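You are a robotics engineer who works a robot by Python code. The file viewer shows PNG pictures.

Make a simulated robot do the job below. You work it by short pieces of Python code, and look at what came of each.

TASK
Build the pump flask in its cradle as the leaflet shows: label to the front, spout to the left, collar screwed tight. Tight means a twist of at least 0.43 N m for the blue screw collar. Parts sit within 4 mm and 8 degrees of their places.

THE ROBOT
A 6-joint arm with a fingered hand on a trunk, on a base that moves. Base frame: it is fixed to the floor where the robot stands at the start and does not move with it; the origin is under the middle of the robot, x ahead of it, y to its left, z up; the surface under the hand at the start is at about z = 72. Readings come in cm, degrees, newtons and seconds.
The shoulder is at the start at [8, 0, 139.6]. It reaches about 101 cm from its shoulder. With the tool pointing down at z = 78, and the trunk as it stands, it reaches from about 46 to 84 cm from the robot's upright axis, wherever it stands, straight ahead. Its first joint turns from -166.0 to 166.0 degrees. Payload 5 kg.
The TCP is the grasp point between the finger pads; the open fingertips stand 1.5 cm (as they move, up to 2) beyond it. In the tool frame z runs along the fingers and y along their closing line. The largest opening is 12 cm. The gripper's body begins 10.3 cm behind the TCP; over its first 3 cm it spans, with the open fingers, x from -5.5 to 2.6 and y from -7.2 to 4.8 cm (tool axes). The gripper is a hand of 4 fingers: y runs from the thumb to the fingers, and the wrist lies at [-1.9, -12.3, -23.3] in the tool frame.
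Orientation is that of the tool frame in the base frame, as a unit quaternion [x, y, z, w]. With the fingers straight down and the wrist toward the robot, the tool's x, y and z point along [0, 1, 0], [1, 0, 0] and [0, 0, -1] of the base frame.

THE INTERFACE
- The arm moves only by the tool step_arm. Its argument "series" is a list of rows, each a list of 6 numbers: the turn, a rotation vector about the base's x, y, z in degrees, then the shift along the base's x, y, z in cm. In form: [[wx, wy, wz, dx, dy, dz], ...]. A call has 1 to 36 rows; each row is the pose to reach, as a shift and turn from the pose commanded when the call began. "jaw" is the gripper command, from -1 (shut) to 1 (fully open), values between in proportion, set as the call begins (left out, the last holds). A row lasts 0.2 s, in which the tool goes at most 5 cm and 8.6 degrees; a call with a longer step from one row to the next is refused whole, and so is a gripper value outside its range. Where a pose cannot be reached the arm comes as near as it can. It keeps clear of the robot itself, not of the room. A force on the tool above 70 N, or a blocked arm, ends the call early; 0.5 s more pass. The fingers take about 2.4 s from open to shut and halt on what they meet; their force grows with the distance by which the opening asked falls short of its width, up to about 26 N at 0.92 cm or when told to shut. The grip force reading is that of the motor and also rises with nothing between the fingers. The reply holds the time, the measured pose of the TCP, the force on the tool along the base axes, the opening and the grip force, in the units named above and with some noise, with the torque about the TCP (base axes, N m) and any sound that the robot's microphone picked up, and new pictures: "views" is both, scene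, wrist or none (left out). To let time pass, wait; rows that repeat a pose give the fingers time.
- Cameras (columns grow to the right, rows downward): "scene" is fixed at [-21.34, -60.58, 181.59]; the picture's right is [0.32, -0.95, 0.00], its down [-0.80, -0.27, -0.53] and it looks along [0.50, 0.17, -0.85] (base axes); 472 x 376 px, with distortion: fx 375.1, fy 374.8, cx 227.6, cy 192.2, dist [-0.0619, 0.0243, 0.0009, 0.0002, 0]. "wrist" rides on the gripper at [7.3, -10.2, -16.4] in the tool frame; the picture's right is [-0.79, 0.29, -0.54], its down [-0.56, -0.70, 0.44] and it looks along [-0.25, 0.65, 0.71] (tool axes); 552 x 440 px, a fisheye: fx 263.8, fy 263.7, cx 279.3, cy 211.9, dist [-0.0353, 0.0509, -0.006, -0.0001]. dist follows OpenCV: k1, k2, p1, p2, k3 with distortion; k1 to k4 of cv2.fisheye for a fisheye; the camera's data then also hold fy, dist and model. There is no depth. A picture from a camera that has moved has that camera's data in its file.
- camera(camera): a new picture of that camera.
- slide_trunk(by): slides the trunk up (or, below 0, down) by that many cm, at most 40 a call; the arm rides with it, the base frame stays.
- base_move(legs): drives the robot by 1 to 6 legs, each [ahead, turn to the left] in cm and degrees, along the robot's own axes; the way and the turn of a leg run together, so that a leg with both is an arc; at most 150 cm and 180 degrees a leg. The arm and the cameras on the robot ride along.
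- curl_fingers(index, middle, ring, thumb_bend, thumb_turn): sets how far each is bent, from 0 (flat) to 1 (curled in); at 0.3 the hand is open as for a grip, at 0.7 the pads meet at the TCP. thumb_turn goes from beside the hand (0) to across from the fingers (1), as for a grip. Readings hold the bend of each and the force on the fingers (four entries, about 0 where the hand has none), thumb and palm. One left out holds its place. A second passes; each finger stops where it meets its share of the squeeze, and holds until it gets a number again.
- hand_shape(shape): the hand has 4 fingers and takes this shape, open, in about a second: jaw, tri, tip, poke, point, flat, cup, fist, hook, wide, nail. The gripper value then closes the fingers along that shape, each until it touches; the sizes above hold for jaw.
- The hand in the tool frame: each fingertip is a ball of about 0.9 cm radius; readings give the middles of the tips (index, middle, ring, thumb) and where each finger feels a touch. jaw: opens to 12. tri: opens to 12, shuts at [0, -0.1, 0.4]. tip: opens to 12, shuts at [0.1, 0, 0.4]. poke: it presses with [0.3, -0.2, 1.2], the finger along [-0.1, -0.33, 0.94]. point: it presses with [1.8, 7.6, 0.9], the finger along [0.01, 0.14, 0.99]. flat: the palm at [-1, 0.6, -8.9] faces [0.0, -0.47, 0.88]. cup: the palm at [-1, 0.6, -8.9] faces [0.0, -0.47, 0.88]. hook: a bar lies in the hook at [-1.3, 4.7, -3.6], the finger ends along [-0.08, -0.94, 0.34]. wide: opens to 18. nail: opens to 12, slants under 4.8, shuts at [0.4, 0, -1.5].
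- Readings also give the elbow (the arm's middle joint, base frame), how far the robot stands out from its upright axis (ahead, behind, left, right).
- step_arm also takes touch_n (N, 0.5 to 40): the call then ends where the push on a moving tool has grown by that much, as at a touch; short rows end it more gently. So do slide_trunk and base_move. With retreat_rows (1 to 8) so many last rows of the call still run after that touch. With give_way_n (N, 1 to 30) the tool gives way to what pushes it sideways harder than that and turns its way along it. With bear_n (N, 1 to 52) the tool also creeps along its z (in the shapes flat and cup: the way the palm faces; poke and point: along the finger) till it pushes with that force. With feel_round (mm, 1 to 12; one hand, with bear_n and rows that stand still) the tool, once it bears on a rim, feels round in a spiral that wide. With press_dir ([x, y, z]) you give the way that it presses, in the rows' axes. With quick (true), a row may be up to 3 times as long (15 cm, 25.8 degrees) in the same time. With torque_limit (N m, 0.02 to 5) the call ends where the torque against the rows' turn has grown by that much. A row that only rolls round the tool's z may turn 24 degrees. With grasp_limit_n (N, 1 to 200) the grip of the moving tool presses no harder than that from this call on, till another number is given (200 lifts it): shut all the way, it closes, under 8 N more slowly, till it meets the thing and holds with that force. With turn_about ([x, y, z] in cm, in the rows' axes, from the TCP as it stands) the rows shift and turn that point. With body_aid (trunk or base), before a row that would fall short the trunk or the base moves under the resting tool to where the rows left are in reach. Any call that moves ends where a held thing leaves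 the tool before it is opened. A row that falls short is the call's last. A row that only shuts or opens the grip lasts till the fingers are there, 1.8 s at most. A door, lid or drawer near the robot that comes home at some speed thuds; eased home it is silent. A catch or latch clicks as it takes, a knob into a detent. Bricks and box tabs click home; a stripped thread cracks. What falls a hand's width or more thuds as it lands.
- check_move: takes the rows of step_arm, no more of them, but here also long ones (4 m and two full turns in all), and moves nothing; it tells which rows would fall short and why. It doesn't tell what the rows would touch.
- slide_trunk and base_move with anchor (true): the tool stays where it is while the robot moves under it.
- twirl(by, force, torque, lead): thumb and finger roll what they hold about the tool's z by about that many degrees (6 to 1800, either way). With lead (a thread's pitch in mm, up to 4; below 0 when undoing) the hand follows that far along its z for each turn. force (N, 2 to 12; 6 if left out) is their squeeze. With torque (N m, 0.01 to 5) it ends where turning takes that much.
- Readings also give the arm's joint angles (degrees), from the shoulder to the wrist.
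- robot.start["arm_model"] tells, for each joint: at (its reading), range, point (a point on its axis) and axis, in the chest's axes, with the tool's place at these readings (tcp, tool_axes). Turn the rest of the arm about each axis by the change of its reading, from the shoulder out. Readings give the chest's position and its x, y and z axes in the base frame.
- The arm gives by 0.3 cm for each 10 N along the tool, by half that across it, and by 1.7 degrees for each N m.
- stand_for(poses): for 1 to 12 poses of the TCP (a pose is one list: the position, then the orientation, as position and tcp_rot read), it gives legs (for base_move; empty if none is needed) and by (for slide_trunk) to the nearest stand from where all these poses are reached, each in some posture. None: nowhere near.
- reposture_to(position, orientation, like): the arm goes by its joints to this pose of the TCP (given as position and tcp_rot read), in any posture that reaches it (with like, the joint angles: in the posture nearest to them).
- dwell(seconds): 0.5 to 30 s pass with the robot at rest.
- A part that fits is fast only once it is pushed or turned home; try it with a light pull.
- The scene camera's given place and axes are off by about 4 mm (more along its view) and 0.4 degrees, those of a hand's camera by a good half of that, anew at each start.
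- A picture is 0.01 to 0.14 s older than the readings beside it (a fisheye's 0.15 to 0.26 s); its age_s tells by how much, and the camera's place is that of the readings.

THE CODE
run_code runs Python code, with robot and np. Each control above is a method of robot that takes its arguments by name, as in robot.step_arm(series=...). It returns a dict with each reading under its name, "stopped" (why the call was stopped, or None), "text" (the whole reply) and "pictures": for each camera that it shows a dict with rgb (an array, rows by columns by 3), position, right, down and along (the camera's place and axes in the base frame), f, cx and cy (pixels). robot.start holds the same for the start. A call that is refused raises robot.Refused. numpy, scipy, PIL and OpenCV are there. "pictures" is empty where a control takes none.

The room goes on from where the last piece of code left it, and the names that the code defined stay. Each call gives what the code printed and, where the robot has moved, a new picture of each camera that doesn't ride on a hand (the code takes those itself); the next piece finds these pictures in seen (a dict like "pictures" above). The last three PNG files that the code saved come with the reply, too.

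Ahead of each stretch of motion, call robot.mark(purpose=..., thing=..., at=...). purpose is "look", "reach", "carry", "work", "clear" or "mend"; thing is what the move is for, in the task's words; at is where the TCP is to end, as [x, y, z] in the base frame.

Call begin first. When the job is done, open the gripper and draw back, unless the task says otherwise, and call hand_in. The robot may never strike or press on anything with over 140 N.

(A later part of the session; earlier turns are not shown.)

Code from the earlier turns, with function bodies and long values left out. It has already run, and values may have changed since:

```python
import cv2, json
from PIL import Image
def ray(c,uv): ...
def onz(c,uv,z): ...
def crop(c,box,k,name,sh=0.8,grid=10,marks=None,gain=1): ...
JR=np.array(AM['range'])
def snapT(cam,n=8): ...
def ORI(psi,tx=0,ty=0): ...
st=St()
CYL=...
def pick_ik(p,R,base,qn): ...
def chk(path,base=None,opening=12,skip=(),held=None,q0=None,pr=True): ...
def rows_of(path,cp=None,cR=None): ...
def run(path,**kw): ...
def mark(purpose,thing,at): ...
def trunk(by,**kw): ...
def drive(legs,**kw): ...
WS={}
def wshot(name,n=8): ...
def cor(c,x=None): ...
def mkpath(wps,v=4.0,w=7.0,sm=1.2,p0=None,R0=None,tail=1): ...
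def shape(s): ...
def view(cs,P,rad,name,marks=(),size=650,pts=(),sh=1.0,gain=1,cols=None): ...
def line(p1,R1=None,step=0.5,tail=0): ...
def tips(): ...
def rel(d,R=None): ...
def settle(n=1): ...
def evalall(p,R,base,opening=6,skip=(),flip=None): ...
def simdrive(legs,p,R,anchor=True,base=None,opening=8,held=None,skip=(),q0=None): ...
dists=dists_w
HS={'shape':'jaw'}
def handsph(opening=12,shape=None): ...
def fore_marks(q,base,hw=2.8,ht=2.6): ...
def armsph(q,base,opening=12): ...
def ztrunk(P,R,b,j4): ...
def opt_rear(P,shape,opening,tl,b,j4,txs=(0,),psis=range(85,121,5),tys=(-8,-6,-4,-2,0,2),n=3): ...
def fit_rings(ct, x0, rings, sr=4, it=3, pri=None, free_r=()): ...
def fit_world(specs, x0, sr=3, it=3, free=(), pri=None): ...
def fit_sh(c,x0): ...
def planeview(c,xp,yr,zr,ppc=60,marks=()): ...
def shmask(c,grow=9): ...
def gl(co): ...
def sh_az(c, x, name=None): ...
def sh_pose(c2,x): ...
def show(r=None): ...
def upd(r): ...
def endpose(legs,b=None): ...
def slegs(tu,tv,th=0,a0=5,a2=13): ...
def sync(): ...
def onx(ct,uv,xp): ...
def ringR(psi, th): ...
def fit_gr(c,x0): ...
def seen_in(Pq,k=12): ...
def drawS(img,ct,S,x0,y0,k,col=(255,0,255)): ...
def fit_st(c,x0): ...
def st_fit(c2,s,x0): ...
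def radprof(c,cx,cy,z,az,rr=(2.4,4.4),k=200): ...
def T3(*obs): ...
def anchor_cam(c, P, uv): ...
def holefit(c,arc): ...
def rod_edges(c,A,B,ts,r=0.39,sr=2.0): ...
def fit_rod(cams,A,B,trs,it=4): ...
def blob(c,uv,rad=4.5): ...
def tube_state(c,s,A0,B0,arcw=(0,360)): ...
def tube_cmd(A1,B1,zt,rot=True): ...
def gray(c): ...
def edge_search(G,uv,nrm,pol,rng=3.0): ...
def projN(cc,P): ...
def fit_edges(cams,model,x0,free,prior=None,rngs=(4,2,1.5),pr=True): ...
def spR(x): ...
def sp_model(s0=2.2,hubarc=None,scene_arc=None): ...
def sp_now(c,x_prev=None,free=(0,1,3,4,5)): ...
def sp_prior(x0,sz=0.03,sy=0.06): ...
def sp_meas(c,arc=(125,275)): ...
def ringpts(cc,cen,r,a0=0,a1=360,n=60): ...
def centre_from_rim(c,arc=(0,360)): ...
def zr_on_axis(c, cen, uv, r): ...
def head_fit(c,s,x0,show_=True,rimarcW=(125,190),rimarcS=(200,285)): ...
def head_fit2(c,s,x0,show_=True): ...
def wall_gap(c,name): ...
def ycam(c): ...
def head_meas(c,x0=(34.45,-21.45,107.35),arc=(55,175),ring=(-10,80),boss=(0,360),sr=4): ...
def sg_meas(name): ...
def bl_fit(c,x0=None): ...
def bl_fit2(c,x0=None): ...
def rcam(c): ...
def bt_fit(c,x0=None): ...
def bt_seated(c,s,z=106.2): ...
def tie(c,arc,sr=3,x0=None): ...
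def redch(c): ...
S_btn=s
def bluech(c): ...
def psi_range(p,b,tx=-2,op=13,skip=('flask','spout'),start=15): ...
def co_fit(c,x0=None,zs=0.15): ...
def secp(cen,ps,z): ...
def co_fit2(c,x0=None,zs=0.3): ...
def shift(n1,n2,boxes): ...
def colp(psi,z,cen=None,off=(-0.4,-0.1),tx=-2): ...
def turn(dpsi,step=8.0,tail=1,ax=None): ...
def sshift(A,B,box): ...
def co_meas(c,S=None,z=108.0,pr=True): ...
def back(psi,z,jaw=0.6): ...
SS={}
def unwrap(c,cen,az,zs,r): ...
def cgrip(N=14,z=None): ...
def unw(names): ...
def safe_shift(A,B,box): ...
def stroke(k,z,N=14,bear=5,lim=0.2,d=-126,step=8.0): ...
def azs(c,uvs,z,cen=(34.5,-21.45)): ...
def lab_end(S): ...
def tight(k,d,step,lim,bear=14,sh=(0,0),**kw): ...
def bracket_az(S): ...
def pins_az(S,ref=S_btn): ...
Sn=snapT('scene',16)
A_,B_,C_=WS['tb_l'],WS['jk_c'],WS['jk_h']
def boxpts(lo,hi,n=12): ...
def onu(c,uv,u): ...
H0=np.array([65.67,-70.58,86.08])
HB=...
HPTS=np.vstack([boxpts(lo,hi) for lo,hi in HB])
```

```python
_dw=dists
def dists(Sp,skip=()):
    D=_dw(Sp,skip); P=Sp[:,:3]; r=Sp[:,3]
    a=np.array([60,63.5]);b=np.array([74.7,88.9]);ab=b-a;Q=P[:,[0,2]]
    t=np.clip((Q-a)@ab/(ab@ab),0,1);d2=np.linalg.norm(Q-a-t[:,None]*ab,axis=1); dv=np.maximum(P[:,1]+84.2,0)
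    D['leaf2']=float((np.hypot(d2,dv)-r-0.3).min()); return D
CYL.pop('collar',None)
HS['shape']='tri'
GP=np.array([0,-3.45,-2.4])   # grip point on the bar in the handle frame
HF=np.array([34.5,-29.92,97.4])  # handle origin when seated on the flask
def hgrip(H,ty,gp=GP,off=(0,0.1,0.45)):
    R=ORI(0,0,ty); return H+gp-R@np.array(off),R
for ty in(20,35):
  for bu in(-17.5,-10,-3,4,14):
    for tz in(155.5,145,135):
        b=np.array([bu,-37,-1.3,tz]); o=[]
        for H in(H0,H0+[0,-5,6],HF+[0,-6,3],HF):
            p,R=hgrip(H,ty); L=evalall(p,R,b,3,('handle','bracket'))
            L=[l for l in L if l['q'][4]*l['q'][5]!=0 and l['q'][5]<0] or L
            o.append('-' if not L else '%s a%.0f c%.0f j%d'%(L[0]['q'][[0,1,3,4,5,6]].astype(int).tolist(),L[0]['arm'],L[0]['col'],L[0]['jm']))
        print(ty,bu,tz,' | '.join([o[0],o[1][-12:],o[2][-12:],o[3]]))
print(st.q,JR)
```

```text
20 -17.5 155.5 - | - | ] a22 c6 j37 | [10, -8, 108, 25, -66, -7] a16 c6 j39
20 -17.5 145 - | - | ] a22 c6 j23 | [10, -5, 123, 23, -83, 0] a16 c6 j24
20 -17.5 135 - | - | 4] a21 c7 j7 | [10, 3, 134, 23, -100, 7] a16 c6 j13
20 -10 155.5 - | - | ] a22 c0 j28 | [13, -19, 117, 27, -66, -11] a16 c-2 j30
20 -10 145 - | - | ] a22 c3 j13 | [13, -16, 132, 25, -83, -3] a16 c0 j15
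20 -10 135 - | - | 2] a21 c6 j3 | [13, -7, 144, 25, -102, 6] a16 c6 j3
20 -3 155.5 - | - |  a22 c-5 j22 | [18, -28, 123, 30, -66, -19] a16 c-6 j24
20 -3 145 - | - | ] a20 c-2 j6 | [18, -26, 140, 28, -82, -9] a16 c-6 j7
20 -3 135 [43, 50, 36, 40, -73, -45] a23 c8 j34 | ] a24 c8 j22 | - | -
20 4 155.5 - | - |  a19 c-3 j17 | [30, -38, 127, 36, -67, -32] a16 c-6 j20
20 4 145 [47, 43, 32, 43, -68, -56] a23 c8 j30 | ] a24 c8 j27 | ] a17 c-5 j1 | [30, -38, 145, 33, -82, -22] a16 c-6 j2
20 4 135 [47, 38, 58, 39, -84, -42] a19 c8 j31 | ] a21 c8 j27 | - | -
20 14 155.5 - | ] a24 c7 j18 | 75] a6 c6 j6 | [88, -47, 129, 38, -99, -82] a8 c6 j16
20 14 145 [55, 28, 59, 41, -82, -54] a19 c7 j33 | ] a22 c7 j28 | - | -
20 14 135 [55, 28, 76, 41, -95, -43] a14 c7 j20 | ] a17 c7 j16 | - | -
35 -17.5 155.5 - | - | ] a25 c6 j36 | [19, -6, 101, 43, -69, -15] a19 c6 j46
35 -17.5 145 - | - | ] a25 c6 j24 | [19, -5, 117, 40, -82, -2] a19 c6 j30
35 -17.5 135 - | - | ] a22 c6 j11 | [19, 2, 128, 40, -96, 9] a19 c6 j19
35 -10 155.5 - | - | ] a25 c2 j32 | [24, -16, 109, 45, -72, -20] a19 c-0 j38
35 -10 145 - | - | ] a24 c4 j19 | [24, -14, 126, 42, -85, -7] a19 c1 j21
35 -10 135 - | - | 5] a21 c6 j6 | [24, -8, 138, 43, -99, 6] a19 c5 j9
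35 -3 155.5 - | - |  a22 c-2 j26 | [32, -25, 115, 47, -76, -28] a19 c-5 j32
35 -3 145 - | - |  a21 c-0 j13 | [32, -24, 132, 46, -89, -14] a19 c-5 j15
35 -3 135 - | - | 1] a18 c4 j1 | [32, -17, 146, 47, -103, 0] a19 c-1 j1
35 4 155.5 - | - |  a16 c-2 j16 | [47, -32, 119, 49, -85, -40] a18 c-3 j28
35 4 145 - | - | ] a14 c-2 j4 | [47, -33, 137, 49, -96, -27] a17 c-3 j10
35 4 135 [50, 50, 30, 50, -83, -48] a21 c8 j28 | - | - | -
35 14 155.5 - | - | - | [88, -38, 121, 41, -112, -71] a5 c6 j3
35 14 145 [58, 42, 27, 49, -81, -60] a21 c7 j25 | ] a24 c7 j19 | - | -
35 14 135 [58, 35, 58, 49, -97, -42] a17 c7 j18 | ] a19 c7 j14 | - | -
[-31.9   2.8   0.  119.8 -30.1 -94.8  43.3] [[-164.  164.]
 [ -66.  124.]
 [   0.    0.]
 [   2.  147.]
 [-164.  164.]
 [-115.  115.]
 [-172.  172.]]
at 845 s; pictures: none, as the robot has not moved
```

```python
for n in('tb_c','ln_c','jk_c','vl_0','bt_1','bl_1','co_10','co_5'):
    if n in WS: print(n,WS[n]['base'].round(1),WS[n]['p'].round(1))
def ev(p,R,b,op=3,skip=()):
    L=evalall(p,R,b,op,skip); L=[l for l in L if l['q'][5]<0]
    return '-' if not L else '%s a%.0f(%s) h%.1f(%s) c%.0f j%d'%(L[0]['q'][[0,1,3,4,5,6]].astype(int).tolist(),L[0]['arm'],L[0]['ak'],L[0]['hand'],L[0]['hk'],L[0]['col'],L[0]['jm'])
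ty=28
for tz in(140,135,130):
    for bu in(6,10,14):
        b=np.array([bu,-37,-1.3,tz]); print(tz,bu,ev(*hgrip(H0,ty),b,3,('handle',)),'|',ev(*hgrip(H0+[0,-4,1.5],ty),b,3,('handle',)))
    for bu in(-17.5,-21):
        b=np.array([bu,-37,-1.3,tz]); print(tz,bu,'place',ev(*hgrip(HF,ty),b,3,('bracket',)),'|',ev(*hgrip(HF+[0,-6,3],ty),b,3,('bracket',)))
        HS['shape']='nail'
        for ps in(0,30,60): print('    cap psi',ps,ev(np.array([22,-11,71.5]),ORI(ps),b),'|',ev(np.array([20,-16.6,71.5]),ORI(ps),b),'|',ev(np.array([34.5,-30,98.5]),ORI(ps),b,3,('bracket',)))
        HS['shape']='tri'
```

```text
tb_c [ -8.6 -32.1   0.7 155.8] [ 65.4 -62.5  96. ]
ln_c [-13.6 -41.1   0.  146. ] [ 67.6 -53.1  94.9]
jk_c [-13.7 -41.2   0.  146. ] [ 49.  -59.8  90.1]
vl_0 [ 14.1 -37.6  -1.5 155.7] [ 70.  -44.2 115.1]
bt_1 [-17.5 -36.9  -1.3 151.1] [ 30.1 -42.7  74.2]
bl_1 [-17.6 -36.9  -1.3 151.1] [ 52.3 -45.   75.7]
co_10 [-17.7 -36.8  -1.3 149.1] [33.9  3.9 74.9]
co_5 [-17.5 -36.9  -1.3 140.2] [26.5 25.  75.4]
140 6 [50, 42, 39, 46, -80, -50] a22(leaf2) h4.2(leaf2) c8 j35 | [53, 56, 13, 48, -73, -60] a23(leaf2) h2.7(leaf2) c8 j11
140 10 [53, 36, 50, 45, -85, -48] a20(flask) h4.2(leaf2) c7 j30 | [55, 44, 39, 45, -84, -53] a23(flask) h2.7(leaf2) c8 j31
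140 14 [57, 32, 58, 45, -90, -48] a18(flask) h4.2(leaf2) c7 j25 | [58, 39, 49, 45, -89, -52] a21(flask) h2.7(leaf2) c7 j26
140 -17.5 place [15, -2, 126, 32, -90, 4] a17(flask) h3.6(flask) c6 j21 | [24, 3, 126, 37, -99, 0] a23(flask) h9.5(flask) c6 j16
    cap psi 0 [-53, -10, 99, -31, -67, 58] a14(flask) h3.2(flask) c3 j48 | [-49, -17, 105, -29, -64, 55] a15(flask) h2.2(flask) c-0 j42 | [-11, 3, 134, -6, -100, 6] a12(flask) h-0.4(flask) c6 j13
    cap psi 30 [-41, -13, 102, -8, -52, 13] a11(flask) h3.9(flask) c2 j45 | [-34, -20, 107, -2, -50, 4] a13(flask) h2.2(flask) c-2 j40 | [0, 6, 130, 19, -103, -21] a14(flask) h-1.1(flask) c6 j12
    cap psi 60 [-30, -10, 99, 22, -58, -38] a6(flask) h3.7(flask) c4 j48 | [-21, -16, 104, 26, -61, -48] a10(flask) h3.1(flask) c-0 j43 | [5, 12, 121, 37, -112, -46] a14(flask) h-1.6(flask) c7 j3
140 -21 place [13, 3, 121, 31, -89, 4] a17(flask) h3.6(flask) c6 j26 | [22, 7, 121, 36, -97, 1] a23(flask) h9.5(flask) c6 j18
    cap psi 0 [-48, -6, 96, -29, -65, 54] a14(flask) h3.2(flask) c5 j50 | [-43, -14, 102, -27, -62, 49] a15(flask) h2.2(flask) c1 j45 | [-10, 7, 128, -5, -99, 6] a12(flask) h-0.4(flask) c7 j16
    cap psi 30 [-37, -9, 98, -4, -52, 7] a11(flask) h3.9(flask) c4 j49 | [-30, -16, 104, 1, -51, -2] a14(flask) h2.2(flask) c-0 j43 | [0, 10, 125, 18, -101, -22] a14(flask) h-1.1(flask) c7 j14
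    cap psi 60 [-27, -6, 95, 23, -60, -41] a6(flask) h3.7(flask) c6 j52 | [-19, -11, 100, 27, -63, -50] a10(flask) h3.1(flask) c3 j47 | [5, 17, 115, 36, -110, -47] a14(flask) h-1.6(flask) c7 j5
135 6 [50, 40, 52, 45, -87, -43] a19(flask) h4.3(leaf2) c8 j28 | [53, 48, 40, 45, -85, -47] a21(flask) h2.7(leaf2) c8 j30
135 10 [53, 35, 60, 45, -92, -42] a17(flask) h4.3(leaf2) c7 j23 | [55, 42, 51, 45, -91, -45] a19(flask) h2.7(leaf2) c7 j24
135 14 [57, 32, 67, 45, -96, -42] a16(flask) h4.2(leaf2) c7 j19 | [58, 38, 59, 45, -96, -45] a17(flask) h2.7(leaf2) c7 j19
135 -17.5 place [15, 2, 131, 32, -98, 8] a17(flask) h3.6(flask) c6 j16 | [24, 8, 130, 38, -106, 6] a22(table) h9.5(flask) c7 j9
    cap psi 0 [-53, -10, 107, -29, -74, 54] a14(flask) h3.2(flask) c3 j40 | [-49, -18, 114, -28, -71, 51] a15(flask) h2.2(flask) c-0 j33 | [-11, 9, 138, -6, -110, 5] a11(flask) h-0.4(flask) c7 j5
    cap psi 30 [-41, -13, 110, -7, -61, 11] a11(flask) h3.9(flask) c1 j37 | [-34, -20, 116, -2, -58, 3] a13(flask) h2.2(flask) c-3 j31 | [0, 12, 134, 20, -112, -18] a13(flask) h-1.1(flask) c7 j3
    cap psi 60 [-30, -10, 108, 20, -66, -35] a6(flask) h3.7(flask) c3 j39 | [-21, -16, 113, 25, -69, -44] a10(flask) h3.1(flask) c-0 j34 | -
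135 -21 place [13, 7, 126, 31, -97, 9] a17(flask) h3.6(flask) c6 j18 | [22, 12, 125, 37, -104, 6] a23(table) h9.5(flask) c7 j11
    cap psi 0 [-48, -7, 104, -27, -72, 49] a14(flask) h3.2(flask) c5 j43 | [-43, -14, 111, -25, -70, 45] a15(flask) h2.2(flask) c1 j36 | [-10, 13, 132, -5, -108, 5] a12(flask) h-0.4(flask) c7 j7
    cap psi 30 [-37, -10, 107, -4, -61, 7] a11(flask) h3.9(flask) c4 j40 | [-30, -16, 113, 1, -59, -2] a14(flask) h2.2(flask) c-0 j34 | [0, 15, 128, 19, -110, -19] a13(flask) h-1.1(flask) c7 j5
    cap psi 60 [-27, -6, 104, 22, -67, -37] a6(flask) h3.7(flask) c6 j43 | [-19, -11, 109, 26, -70, -45] a10(flask) h3.1(flask) c3 j38 | -
130 6 [50, 40, 60, 45, -93, -37] a17(flask) h4.3(leaf2) c8 j22 | [53, 47, 50, 45, -92, -41] a18(flask) h2.7(leaf2) c8 j23
130 10 [53, 36, 68, 46, -97, -36] a15(flask) h4.3(leaf2) c7 j18 | [55, 42, 59, 46, -97, -40] a16(flask) h2.7(leaf2) c7 j18
130 14 [57, 32, 74, 46, -101, -36] a13(flask) h4.3(leaf2) c7 j14 | [58, 38, 66, 46, -101, -39] a15(flask) h2.7(leaf2) c7 j14
130 -17.5 place [15, 8, 135, 33, -106, 14] a17(flask) h3.6(flask) c7 j9 | [24, 14, 134, 40, -113, 12] a18(table) h9.5(flask) c7 j2
    cap psi 0 [-53, -9, 115, -28, -82, 50] a14(flask) h3.2(flask) c4 j32 | [-49, -17, 122, -27, -79, 46] a15(flask) h2.2(flask) c-0 j25 | -
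    cap psi 30 [-41, -13, 118, -6, -69, 10] a11(flask) h3.9(flask) c2 j29 | [-34, -20, 124, -2, -67, 3] a13(flask) h2.2(flask) c-2 j23 | -
    cap psi 60 [-30, -10, 116, 19, -74, -32] a6(flask) h3.7(flask) c4 j31 | [-21, -16, 121, 24, -76, -40] a10(flask) h3.1(flask) c-0 j26 | -
130 -21 place [13, 12, 130, 32, -104, 14] a17(flask) h3.6(flask) c7 j11 | [22, 17, 128, 38, -111, 12] a19(table) h9.5(flask) c7 j4
    cap psi 0 [-48, -6, 112, -26, -80, 45] a14(flask) h3.2(flask) c5 j35 | [-43, -14, 119, -24, -77, 41] a16(flask) h2.2(flask) c1 j28 | -
    cap psi 30 [-37, -9, 115, -4, -69, 6] a11(flask) h3.9(flask) c4 j32 | [-30, -16, 121, 1, -68, -1] a13(flask) h2.2(flask) c-0 j26 | -
    cap psi 60 [-27, -5, 111, 21, -75, -34] a6(flask) h3.7(flask) c6 j36 | [-19, -11, 117, 25, -78, -42] a10(flask) h3.1(flask) c3 j30 | -
at 845 s; pictures: none, as the robot has not moved
```

```python
TY=25; GP=np.array([0,-3.5,-3.0])
pg,Rg=hgrip(H0,TY,GP); print(pg)
pre=pg-Rg[:,2]*10; print('pre',pre)
DR=28.0; DT=-14.5; hd=np.radians(st.base[2])
trav=pre-[DR*np.cos(hd),DR*np.sin(hd),DT]; print('trav',trav)
HS['shape']='wide'; sync()
P=mkpath([rel([0,0,4.5]),(np.array([35.5,-35,114.5]),ORI(-12,0,8)),(trav,Rg)],v=4.0,w=7,tail=1)
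o=chk(P,opening=14.5)
HS['shape']='tri'
b2=st.base.copy(); b2[3]+=DT
print(ev(trav+[0,0,DT],Rg,b2,6))
qq=pick_ik(trav+[0,0,DT],Rg,b2,o['q'])
simdrive([[DR,0]],trav+[0,0,DT],Rg,anchor=False,base=b2,opening=6,q0=qq)
r=robot.check_move(series=rows_of(P)); print(r['text'][-500:])
```

```text
[ 65.57 -74.27  83.49]
pre [ 65.57 -78.5   92.55]
trav [ 37.58 -77.86 107.05]
rows 21 bad [] col 6.2 maxdq 9.7 qend [ 55.  39.   0.  59.  44. -93. -43.] 
   [(('hand', 'flask'), (0.3, 0)), (('hand', 'bracket'), (9.4, 0)), (('hand', 'spout'), (9.4, 0)), (('arm', 'flask'), (17.7, 0)), (('hand', 'leaflet'), (20.9, 0))]
[55, 39, 59, 44, -93, -43] a32(bracket) h19.9(handle) c7 j22
end [ 10.4 -37.6  -1.3 140.9] tcp [ 65.6 -78.5  92.6] psi 0 bad 0 col 7.3 legs 6.1 mj 0 q [ 55.  39.   0.  59.  44. -93. -43.] [(('hand', 'handle'), 4.3), (('hand', 'leaf2'), 6.2), (('hand', 'wall'), 10.1), (('hand', 'table'), 18.7)]
every row is in reach
fingertips at the last pose, as now bent (base frame): [[18.4, -86.9, 106.8], [17.8, -88.9, 105.8], [16.5, -90.7, 105.2], [4.7, -83.6, 106.6]]
at 845 s; pictures: scene
```

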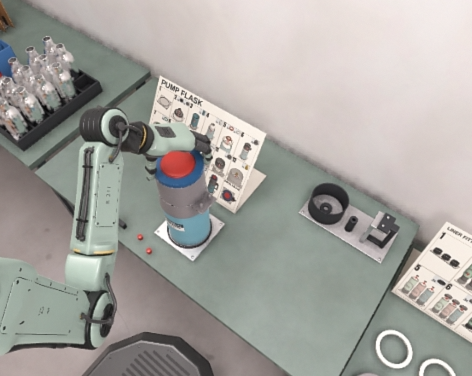

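```python
HS['shape']='wide'
mark('clear','collar',[35,-21,112])
run([rel([0,0,0])],jaw=0.62)
if max(st.r['finger forces'])>0.8: settle(); show()
sync()
P=mkpath([(st.cp+[0,0,5.5],st.cR,2.0),(np.array([35.5,-35,115]),ORI(-12,0,8)),(trav,Rg)],v=4.0,w=7,tail=1)
print([p.round(1).tolist() for p,R in P[:7]]); o=chk(P[2:],opening=14.5)
if not o['bad'] and o['worst'][0][1][0]>0.8:
    mark('reach','handle',pg); run(P)
    S=snapT('scene',16); SS[50]=S; print('label end',lab_end(S),'bracket',safe_shift(S_btn,S,(190,194,210,214)))
    view([S_btn,S],np.array([34.5,-23,95]),17,'v.png',size=800)
```

```text
t847.6 p [ 34.96 -21.04 107.49] psi -22.0 z [0.044, 0.006, -0.999] F [-0.94  0.64  0.6 ] M [-0.02 -0.01  0.  ] w 14.68 g 0.1 ff [0.1, 0.1, 0.1, 0.0, 0.1, 0.0] stop: None | []
[[35.0, -21.0, 107.8], [35.0, -21.0, 108.6], [35.0, -21.1, 109.9], [35.0, -21.8, 111.5], [35.1, -23.7, 112.8], [35.2, -26.7, 113.7], [35.3, -30.4, 114.2]]
rows 20 bad [] col 6.3 maxdq 10.0 qend [ 55.  39.   0.  59.  44. -93. -43.] 
   [(('hand', 'flask'), (1.3, 0)), (('hand', 'spout'), (11.1, 0)), (('hand', 'bracket'), (11.3, 0)), (('arm', 'flask'), (18.7, 0)), (('hand', 'leaflet'), (22.0, 0))]
t852.5 p [ 37.52 -78.08 106.87] psi -0.8 z [0.007, 0.417, -0.909] F [-0.03  0.41  0.3 ] M [-0.03 -0.04  0.  ] w 14.62 g 0.0 ff [0.0, 0.0, 0.1, 0.0, 0.1, 0.0] stop: None | []
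label end 214.8 bracket [-0.73 -0.12]
at 852 s; pictures: scene, v.png
```

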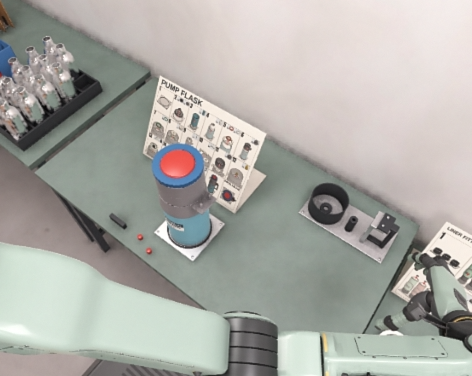

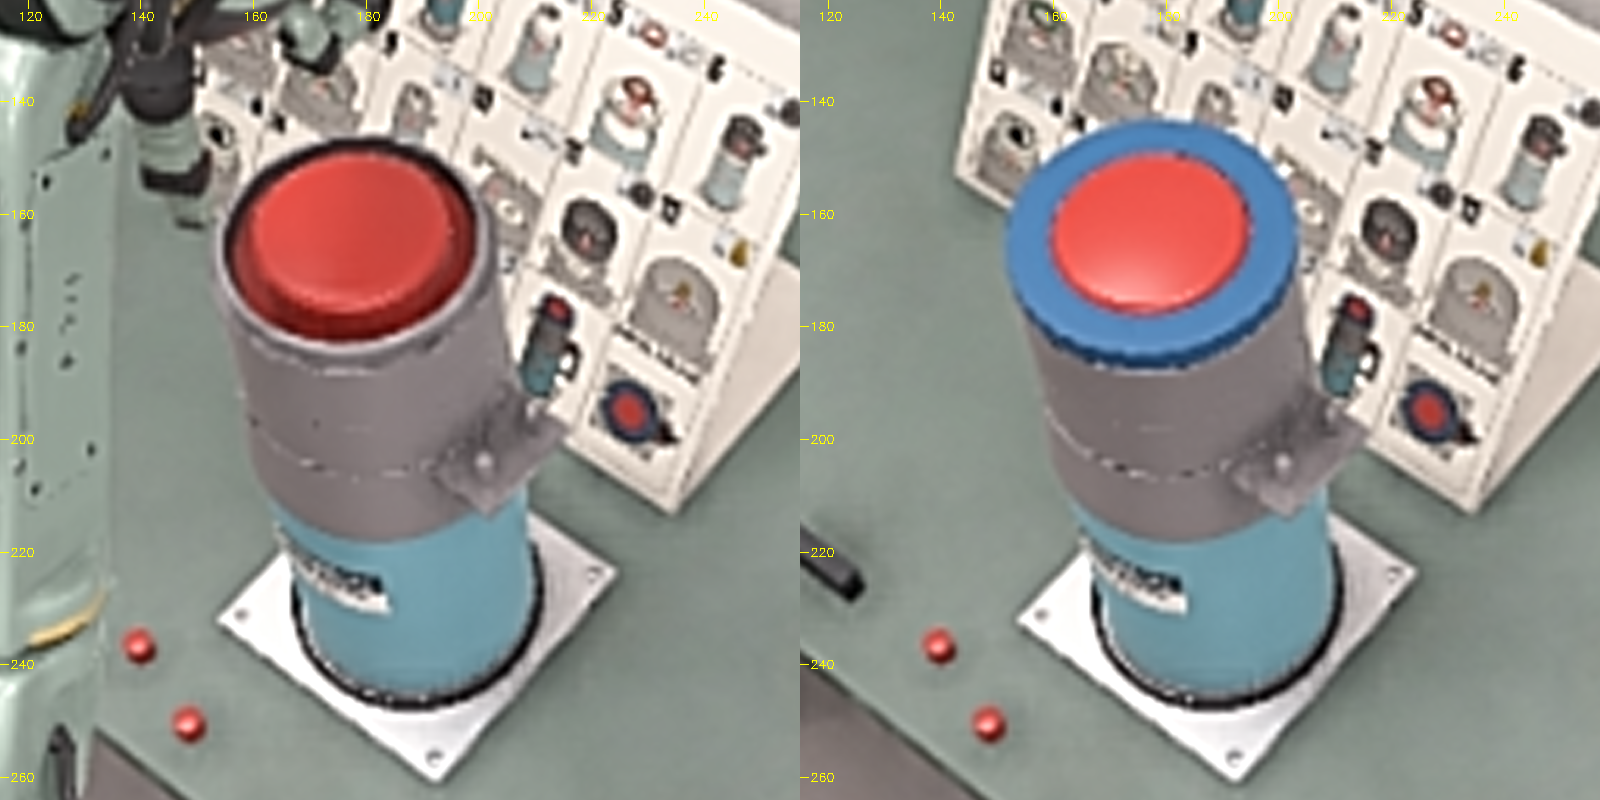

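```python
S_col=S
shape('tri'); HS['shape']='tri'
trunk(-14.5)
c=wshot('hd_0',6); Image.fromarray(cv2.resize(c['rgb'].astype(np.uint8),None,fx=2,fy=2,interpolation=cv2.INTER_CUBIC)).save('w.png')
simdrive([[DR,0]],st.p,st.R,anchor=False,opening=12)
```

```text
t853.4 p [ 37.55 -78.12 106.85] psi -0.9 z [0.006, 0.416, -0.909] F [ 0.35  0.53 -0.1 ] M [-0.02  0.03  0.01] w 11.46 g 0.0 ff [0.0, 0.0, 0.0, 0.1, 0.0, 0.0] stop: None | []
[[1.03, 6.79, 0.36], [-1.17, 6.97, 0.44], [-3.35, -0.84, -6.13], [0.07, -6.99, 0.17]] [0.3, 0.3, 0.93, 0.33, 0.97]
t855.7 p [ 37.63 -78.01  92.43] psi -0.9 z [0.007, 0.417, -0.909] F [-0.66  0.1   0.2 ] M [-0.01 -0.    0.01] w 11.36 g 0.0 ff [0.0, 0.0, 0.0, 0.0, 0.1, 0.0] stop: None | []
[-17.66 -36.89  -1.3  140.96]
end [ 10.3 -37.5  -1.3 141. ] tcp [ 65.6 -78.6  92.4] psi -1 bad 0 col 7.3 legs 6.3 mj 0 q [ 55.  39.   0.  59.  43. -92. -43.] [(('hand', 'handle'), 4.2), (('hand', 'leaf2'), 4.5), (('hand', 'wall'), 8.4), (('hand', 'table'), 18.6)]
at 856 s; pictures: scene, w.png
```

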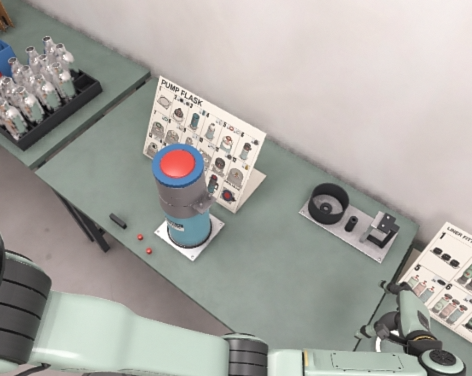

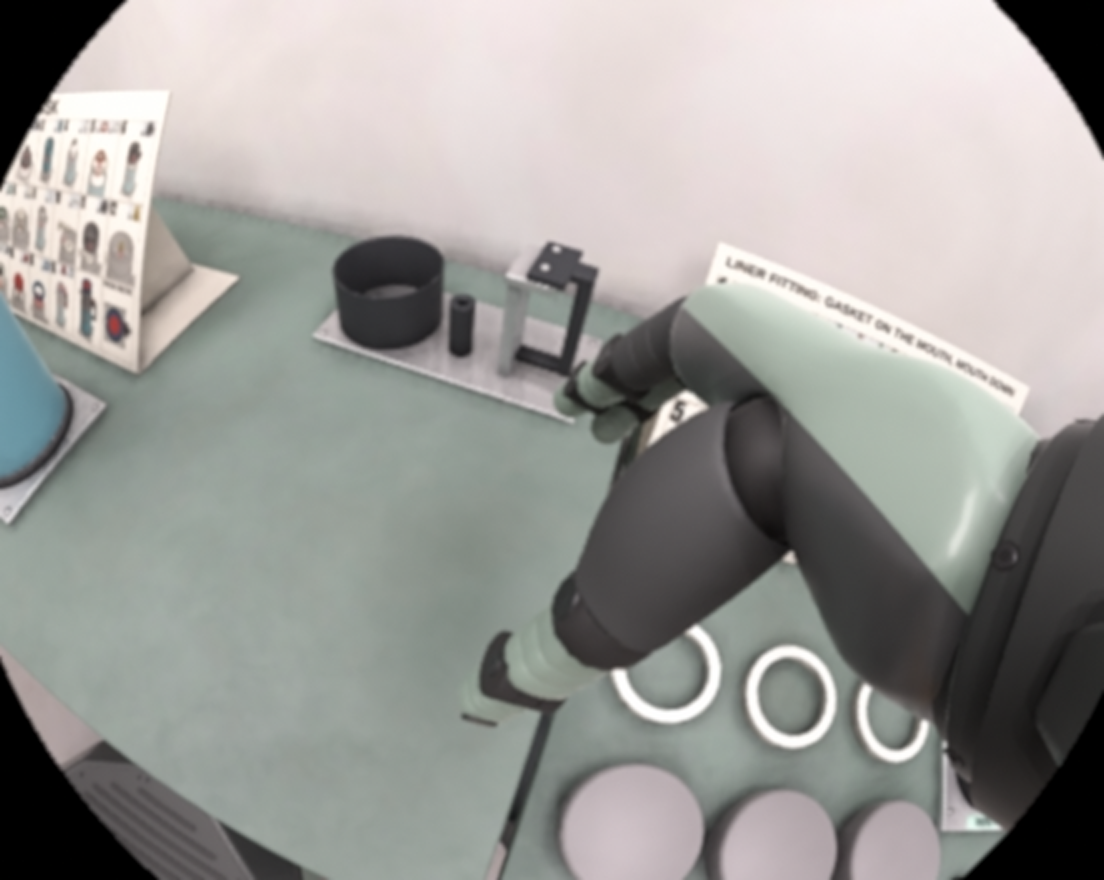

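```python
drive([[DR,0]])
c=wshot('hd_1',8)
HB=[((-3,-2.17,-0.6),(3,1.2,0)),((-1.1,-4.1,-0.6),(1.1,-2.17,0)),((-1.0,-4.05,-12.0),(1.0,-2.85,-0.6)),((-1.0,-2.85,-12.0),(1.0,1.45,-11.2))]
HPTS=np.vstack([boxpts(lo,hi) for lo,hi in HB])
view([c,WS['hd_0']],np.array([66,-72,82]),9,'v.png',size=900,gain=1.5,marks=HPTS+H0)
```

```text
t860.1 p [ 65.78 -78.09  92.49] psi -0.5 z [0.003, 0.417, -0.909] F [ 0.38 -0.19  0.4 ] M [-0.02 -0.02 -0.01] w 11.36 g 0.1 ff [0.0, 0.1, 0.0, 0.0, 0.1, 0.0] stop: None | []
base [ 10.33 -37.35  -0.5  141.04]
at 860 s; pictures: scene, v.png
```

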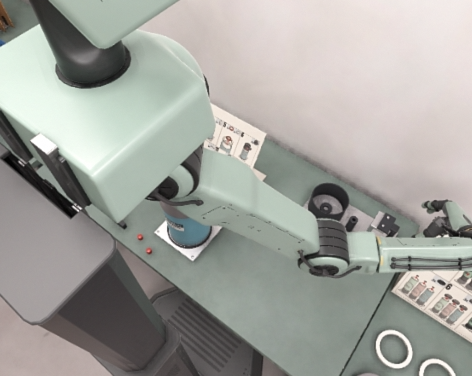

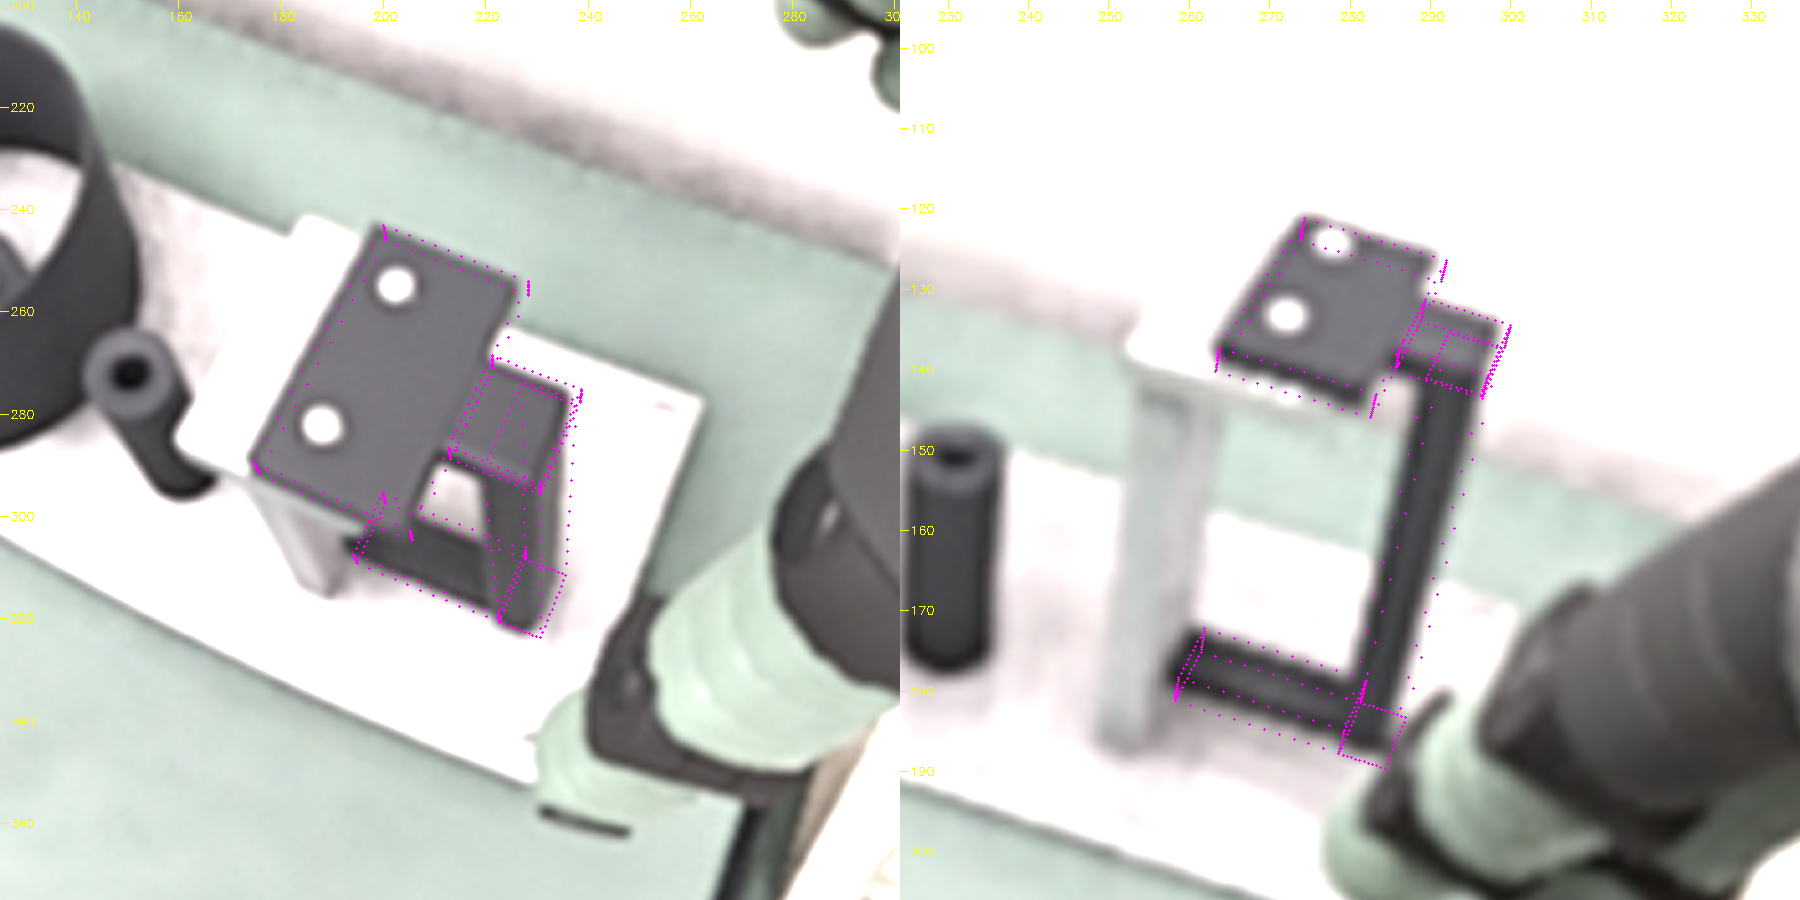

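```python
view([WS['hd_1'],WS['hd_0']],np.array([65.7,-72,82]),7,'v.png',size=900,gain=2.2)
```

```text
at 860 s; pictures: v.png
```

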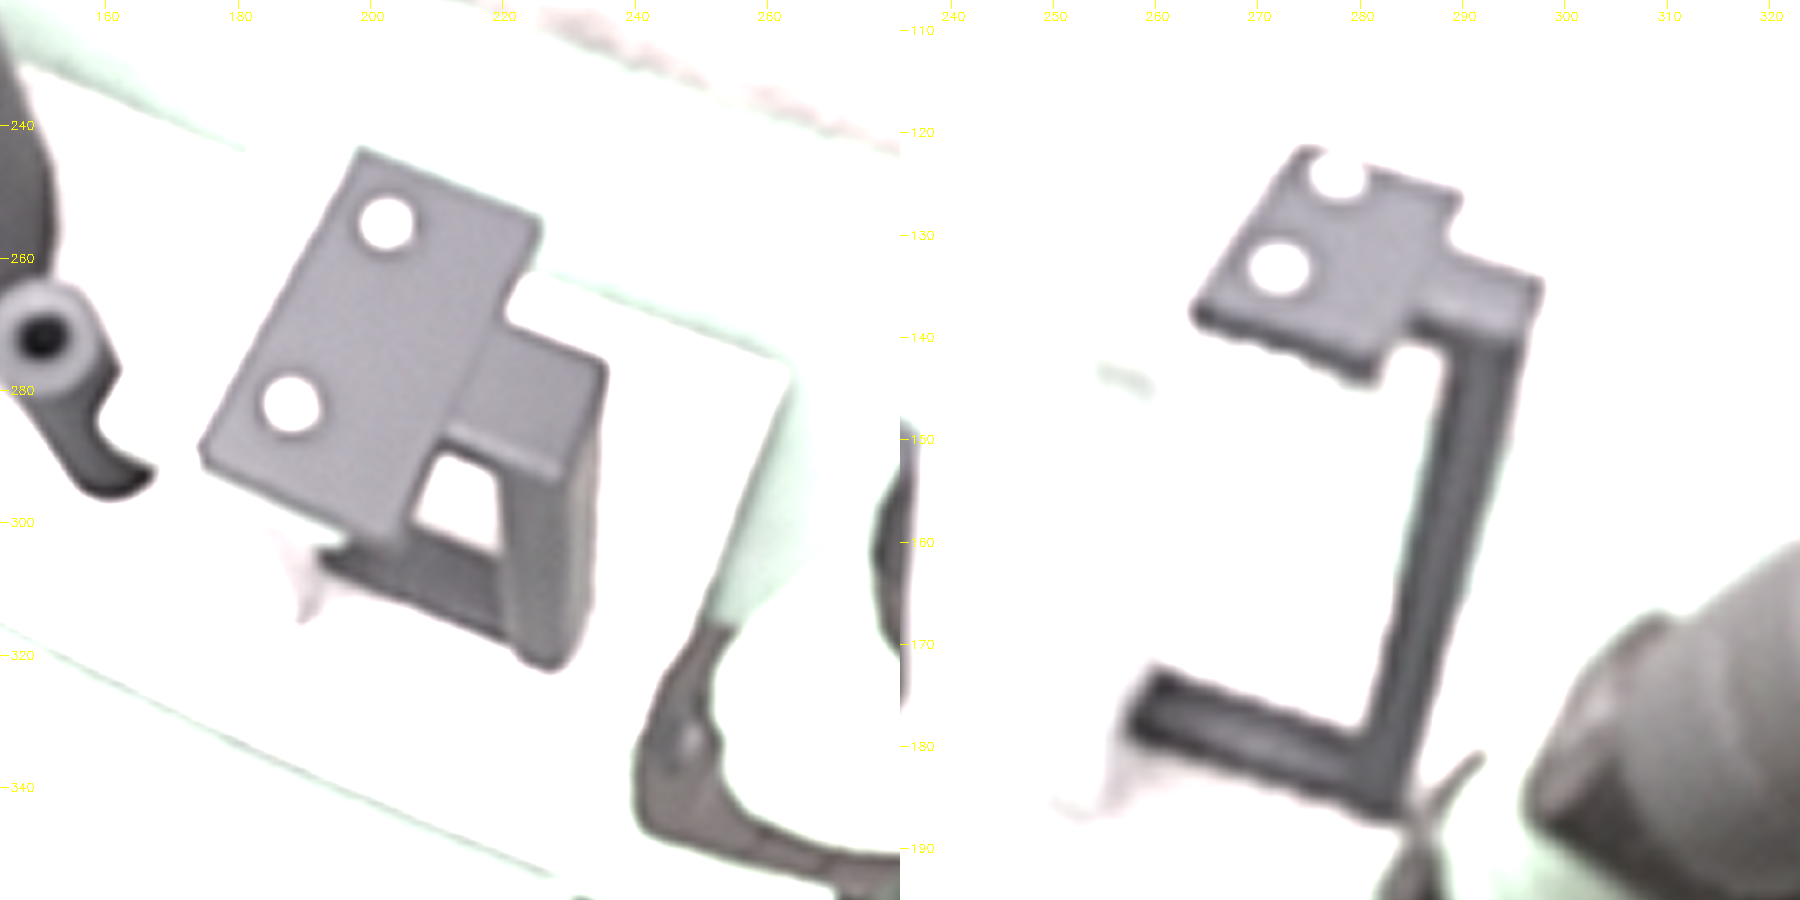

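```python
H0=np.array([65.68,-70.42,86.08]); GP=np.array([0,-3.45,-3.8])
pg,Rg=hgrip(H0,TY,GP); pg=pg-Rg[:,0]*0.2; print(pg)
sync()
P=mkpath([(pg-Rg[:,2]*4.5-Rg[:,0]*0.5,Rg,2.0),(pg-Rg[:,2]*1.0-Rg[:,0]*0.4,Rg,1.2),(pg,Rg,0.6)],v=2.0,w=7,tail=3)
chk(P,opening=5,skip=('handle',))
mark('reach','handle',pg); r=run(P,jaw=-0.15); T=tips()
c=wshot('hd_2',8); view([c],H0+[0,-2,-3],8,'v.png',size=1000,gain=1.5,marks=np.vstack([HPTS+H0,T]))
```

```text
[ 65.58 -74.24  82.6 ]
rows 15 bad [] col 7.2 maxdq 1.8 qend [ 54.  34.   0.  51.  44. -82. -51.] 
   [(('hand', 'leaf2'), (3.6, 6)), (('hand', 'table'), (8.8, 14)), (('hand', 'wall'), (10.1, 0)), (('hand', 'holder'), (13.5, 14)), (('arm', 'flask'), (20.1, 14))]
t863.3 p [ 65.68 -74.15  82.41] psi -0.1 z [-0.001, 0.419, -0.908] F [ 0.79  0.15 -0.3 ] M [ 0.03 -0.01  0.  ] w 5.05 g 0.1 ff [0.1, 0.0, 0.0, 0.1, 0.1, 0.0] stop: None | []
tips tool [[1.06, 3.4, 0.49], [-1.05, 3.41, 0.51], [-3.25, -0.77, -6.52], [-0.06, -3.65, 0.24]]
tips world [[69.07, -72.96, 82.42], [69.08, -74.86, 81.52], [64.91, -79.81, 86.99], [62.02, -74.07, 82.2]]
at 863 s; pictures: scene, v.png
```

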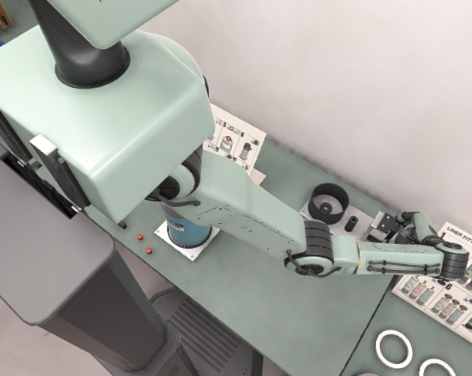

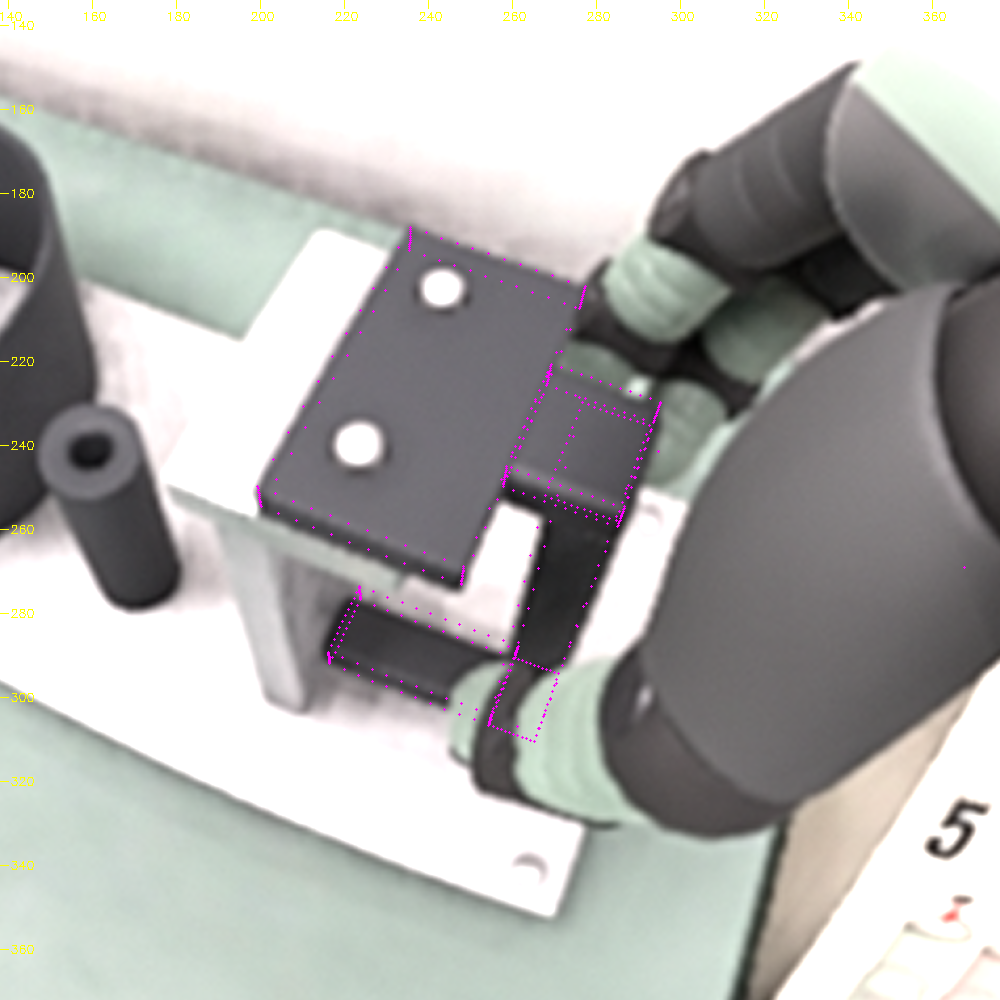

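```python
r=run([rel([0,0,0])]*2,jaw=-1,grasp_limit_n=16); T=tips(); print(st.r.get('touch'),st.r.get('mean force'))
c=wshot('hd_3',8); view([c],H0+[0,-2,-3],8,'v.png',size=1000,gain=1.5,marks=np.vstack([HPTS+H0,T]))
```

```text
t865.2 p [ 65.62 -74.08  82.43] psi 0.0 z [-0.002, 0.419, -0.908] F [-1.23  0.86  0.5 ] M [-0.01 -0.03  0.08] w 1.55 g 16.1 ff [6.0, 8.5, 0.0, 0.1, 14.7, 0.0] stop: None | []
tips tool [[1.09, 1.03, 0.4], [-1.15, 1.48, 0.57], [-3.21, -0.85, -6.97], [-0.06, -2.18, 0.34]]
tips world [[66.64, -72.93, 82.5], [67.09, -74.89, 81.41], [64.77, -79.92, 87.4], [63.43, -74.0, 82.08]]
[[0.62, 0.92, 0.08], [-1.15, 0.86, 0.49], None, [0.0, -1.61, 0.27]] [0.17, 0.07, 0.03]
at 865 s; pictures: scene, v.png
```

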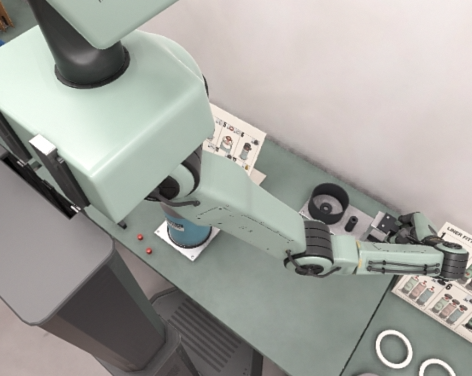

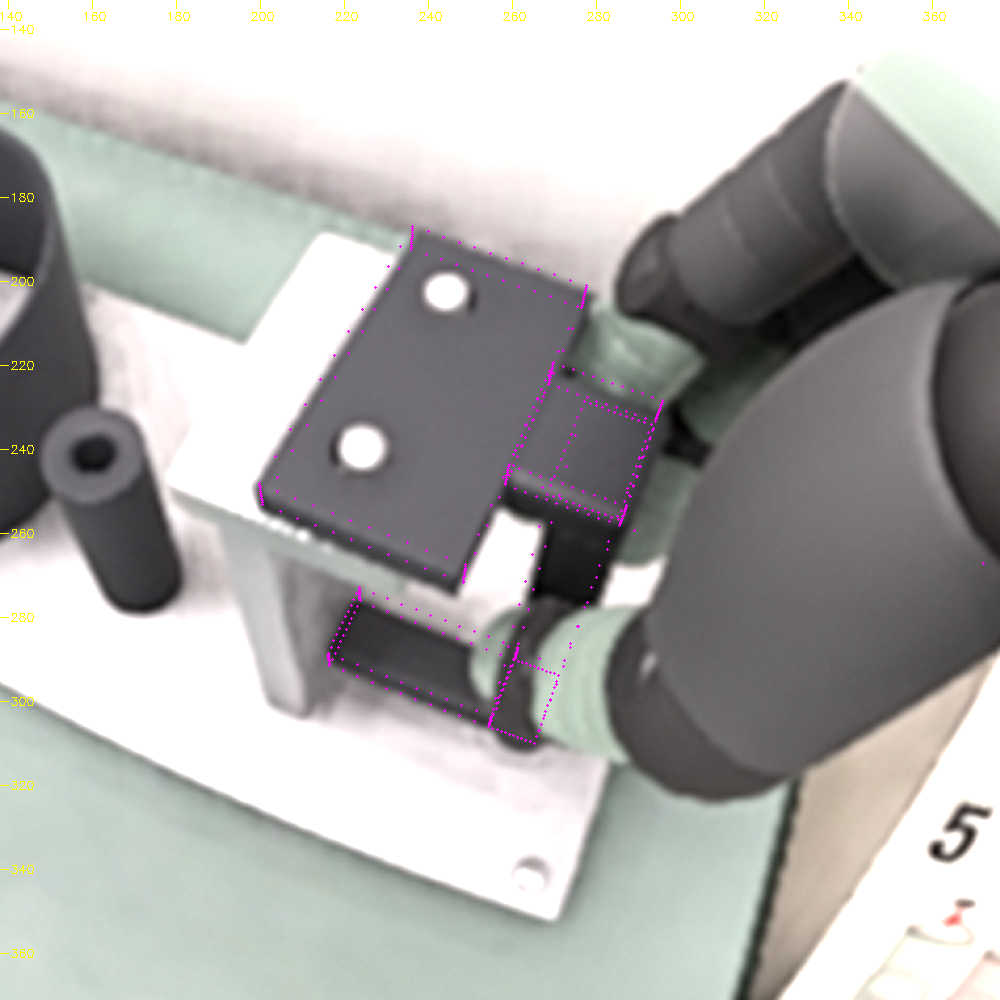

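```python
mark('carry','handle',[34.4,-33.7,93.9])
P=line(st.cp+[0,0,1.6],step=0.3,tail=2)
r=run(P,touch_n=8); print(st.r.get('touch'),st.r['fingertips'])
c=wshot('hd_4',8); view([c],H0+[0,-2,-2],8,'v.png',size=1000,gain=1.5,marks=np.vstack([HPTS+H0+[0,0,1.6]]))
```

```text
t867.0 p [ 65.56 -74.27  84.08] psi -0.1 z [0.0, 0.418, -0.908] F [-0.2  -1.01 -1.2 ] M [ 0.03 -0.02  0.  ] w 1.5 g 15.8 ff [8.1, 8.7, 0.0, 0.0, 14.4, 0.0] stop: None | []
[[0.65, 0.92, 0.0], [-1.04, 0.89, 0.48], None, [-0.06, -1.52, 0.26]] [[1.09, 1.03, 0.4], [-1.03, 1.5, 0.48], [-3.34, -0.61, -7.81], [-0.06, -2.18, 0.34]]
at 867 s; pictures: scene, v.png
```

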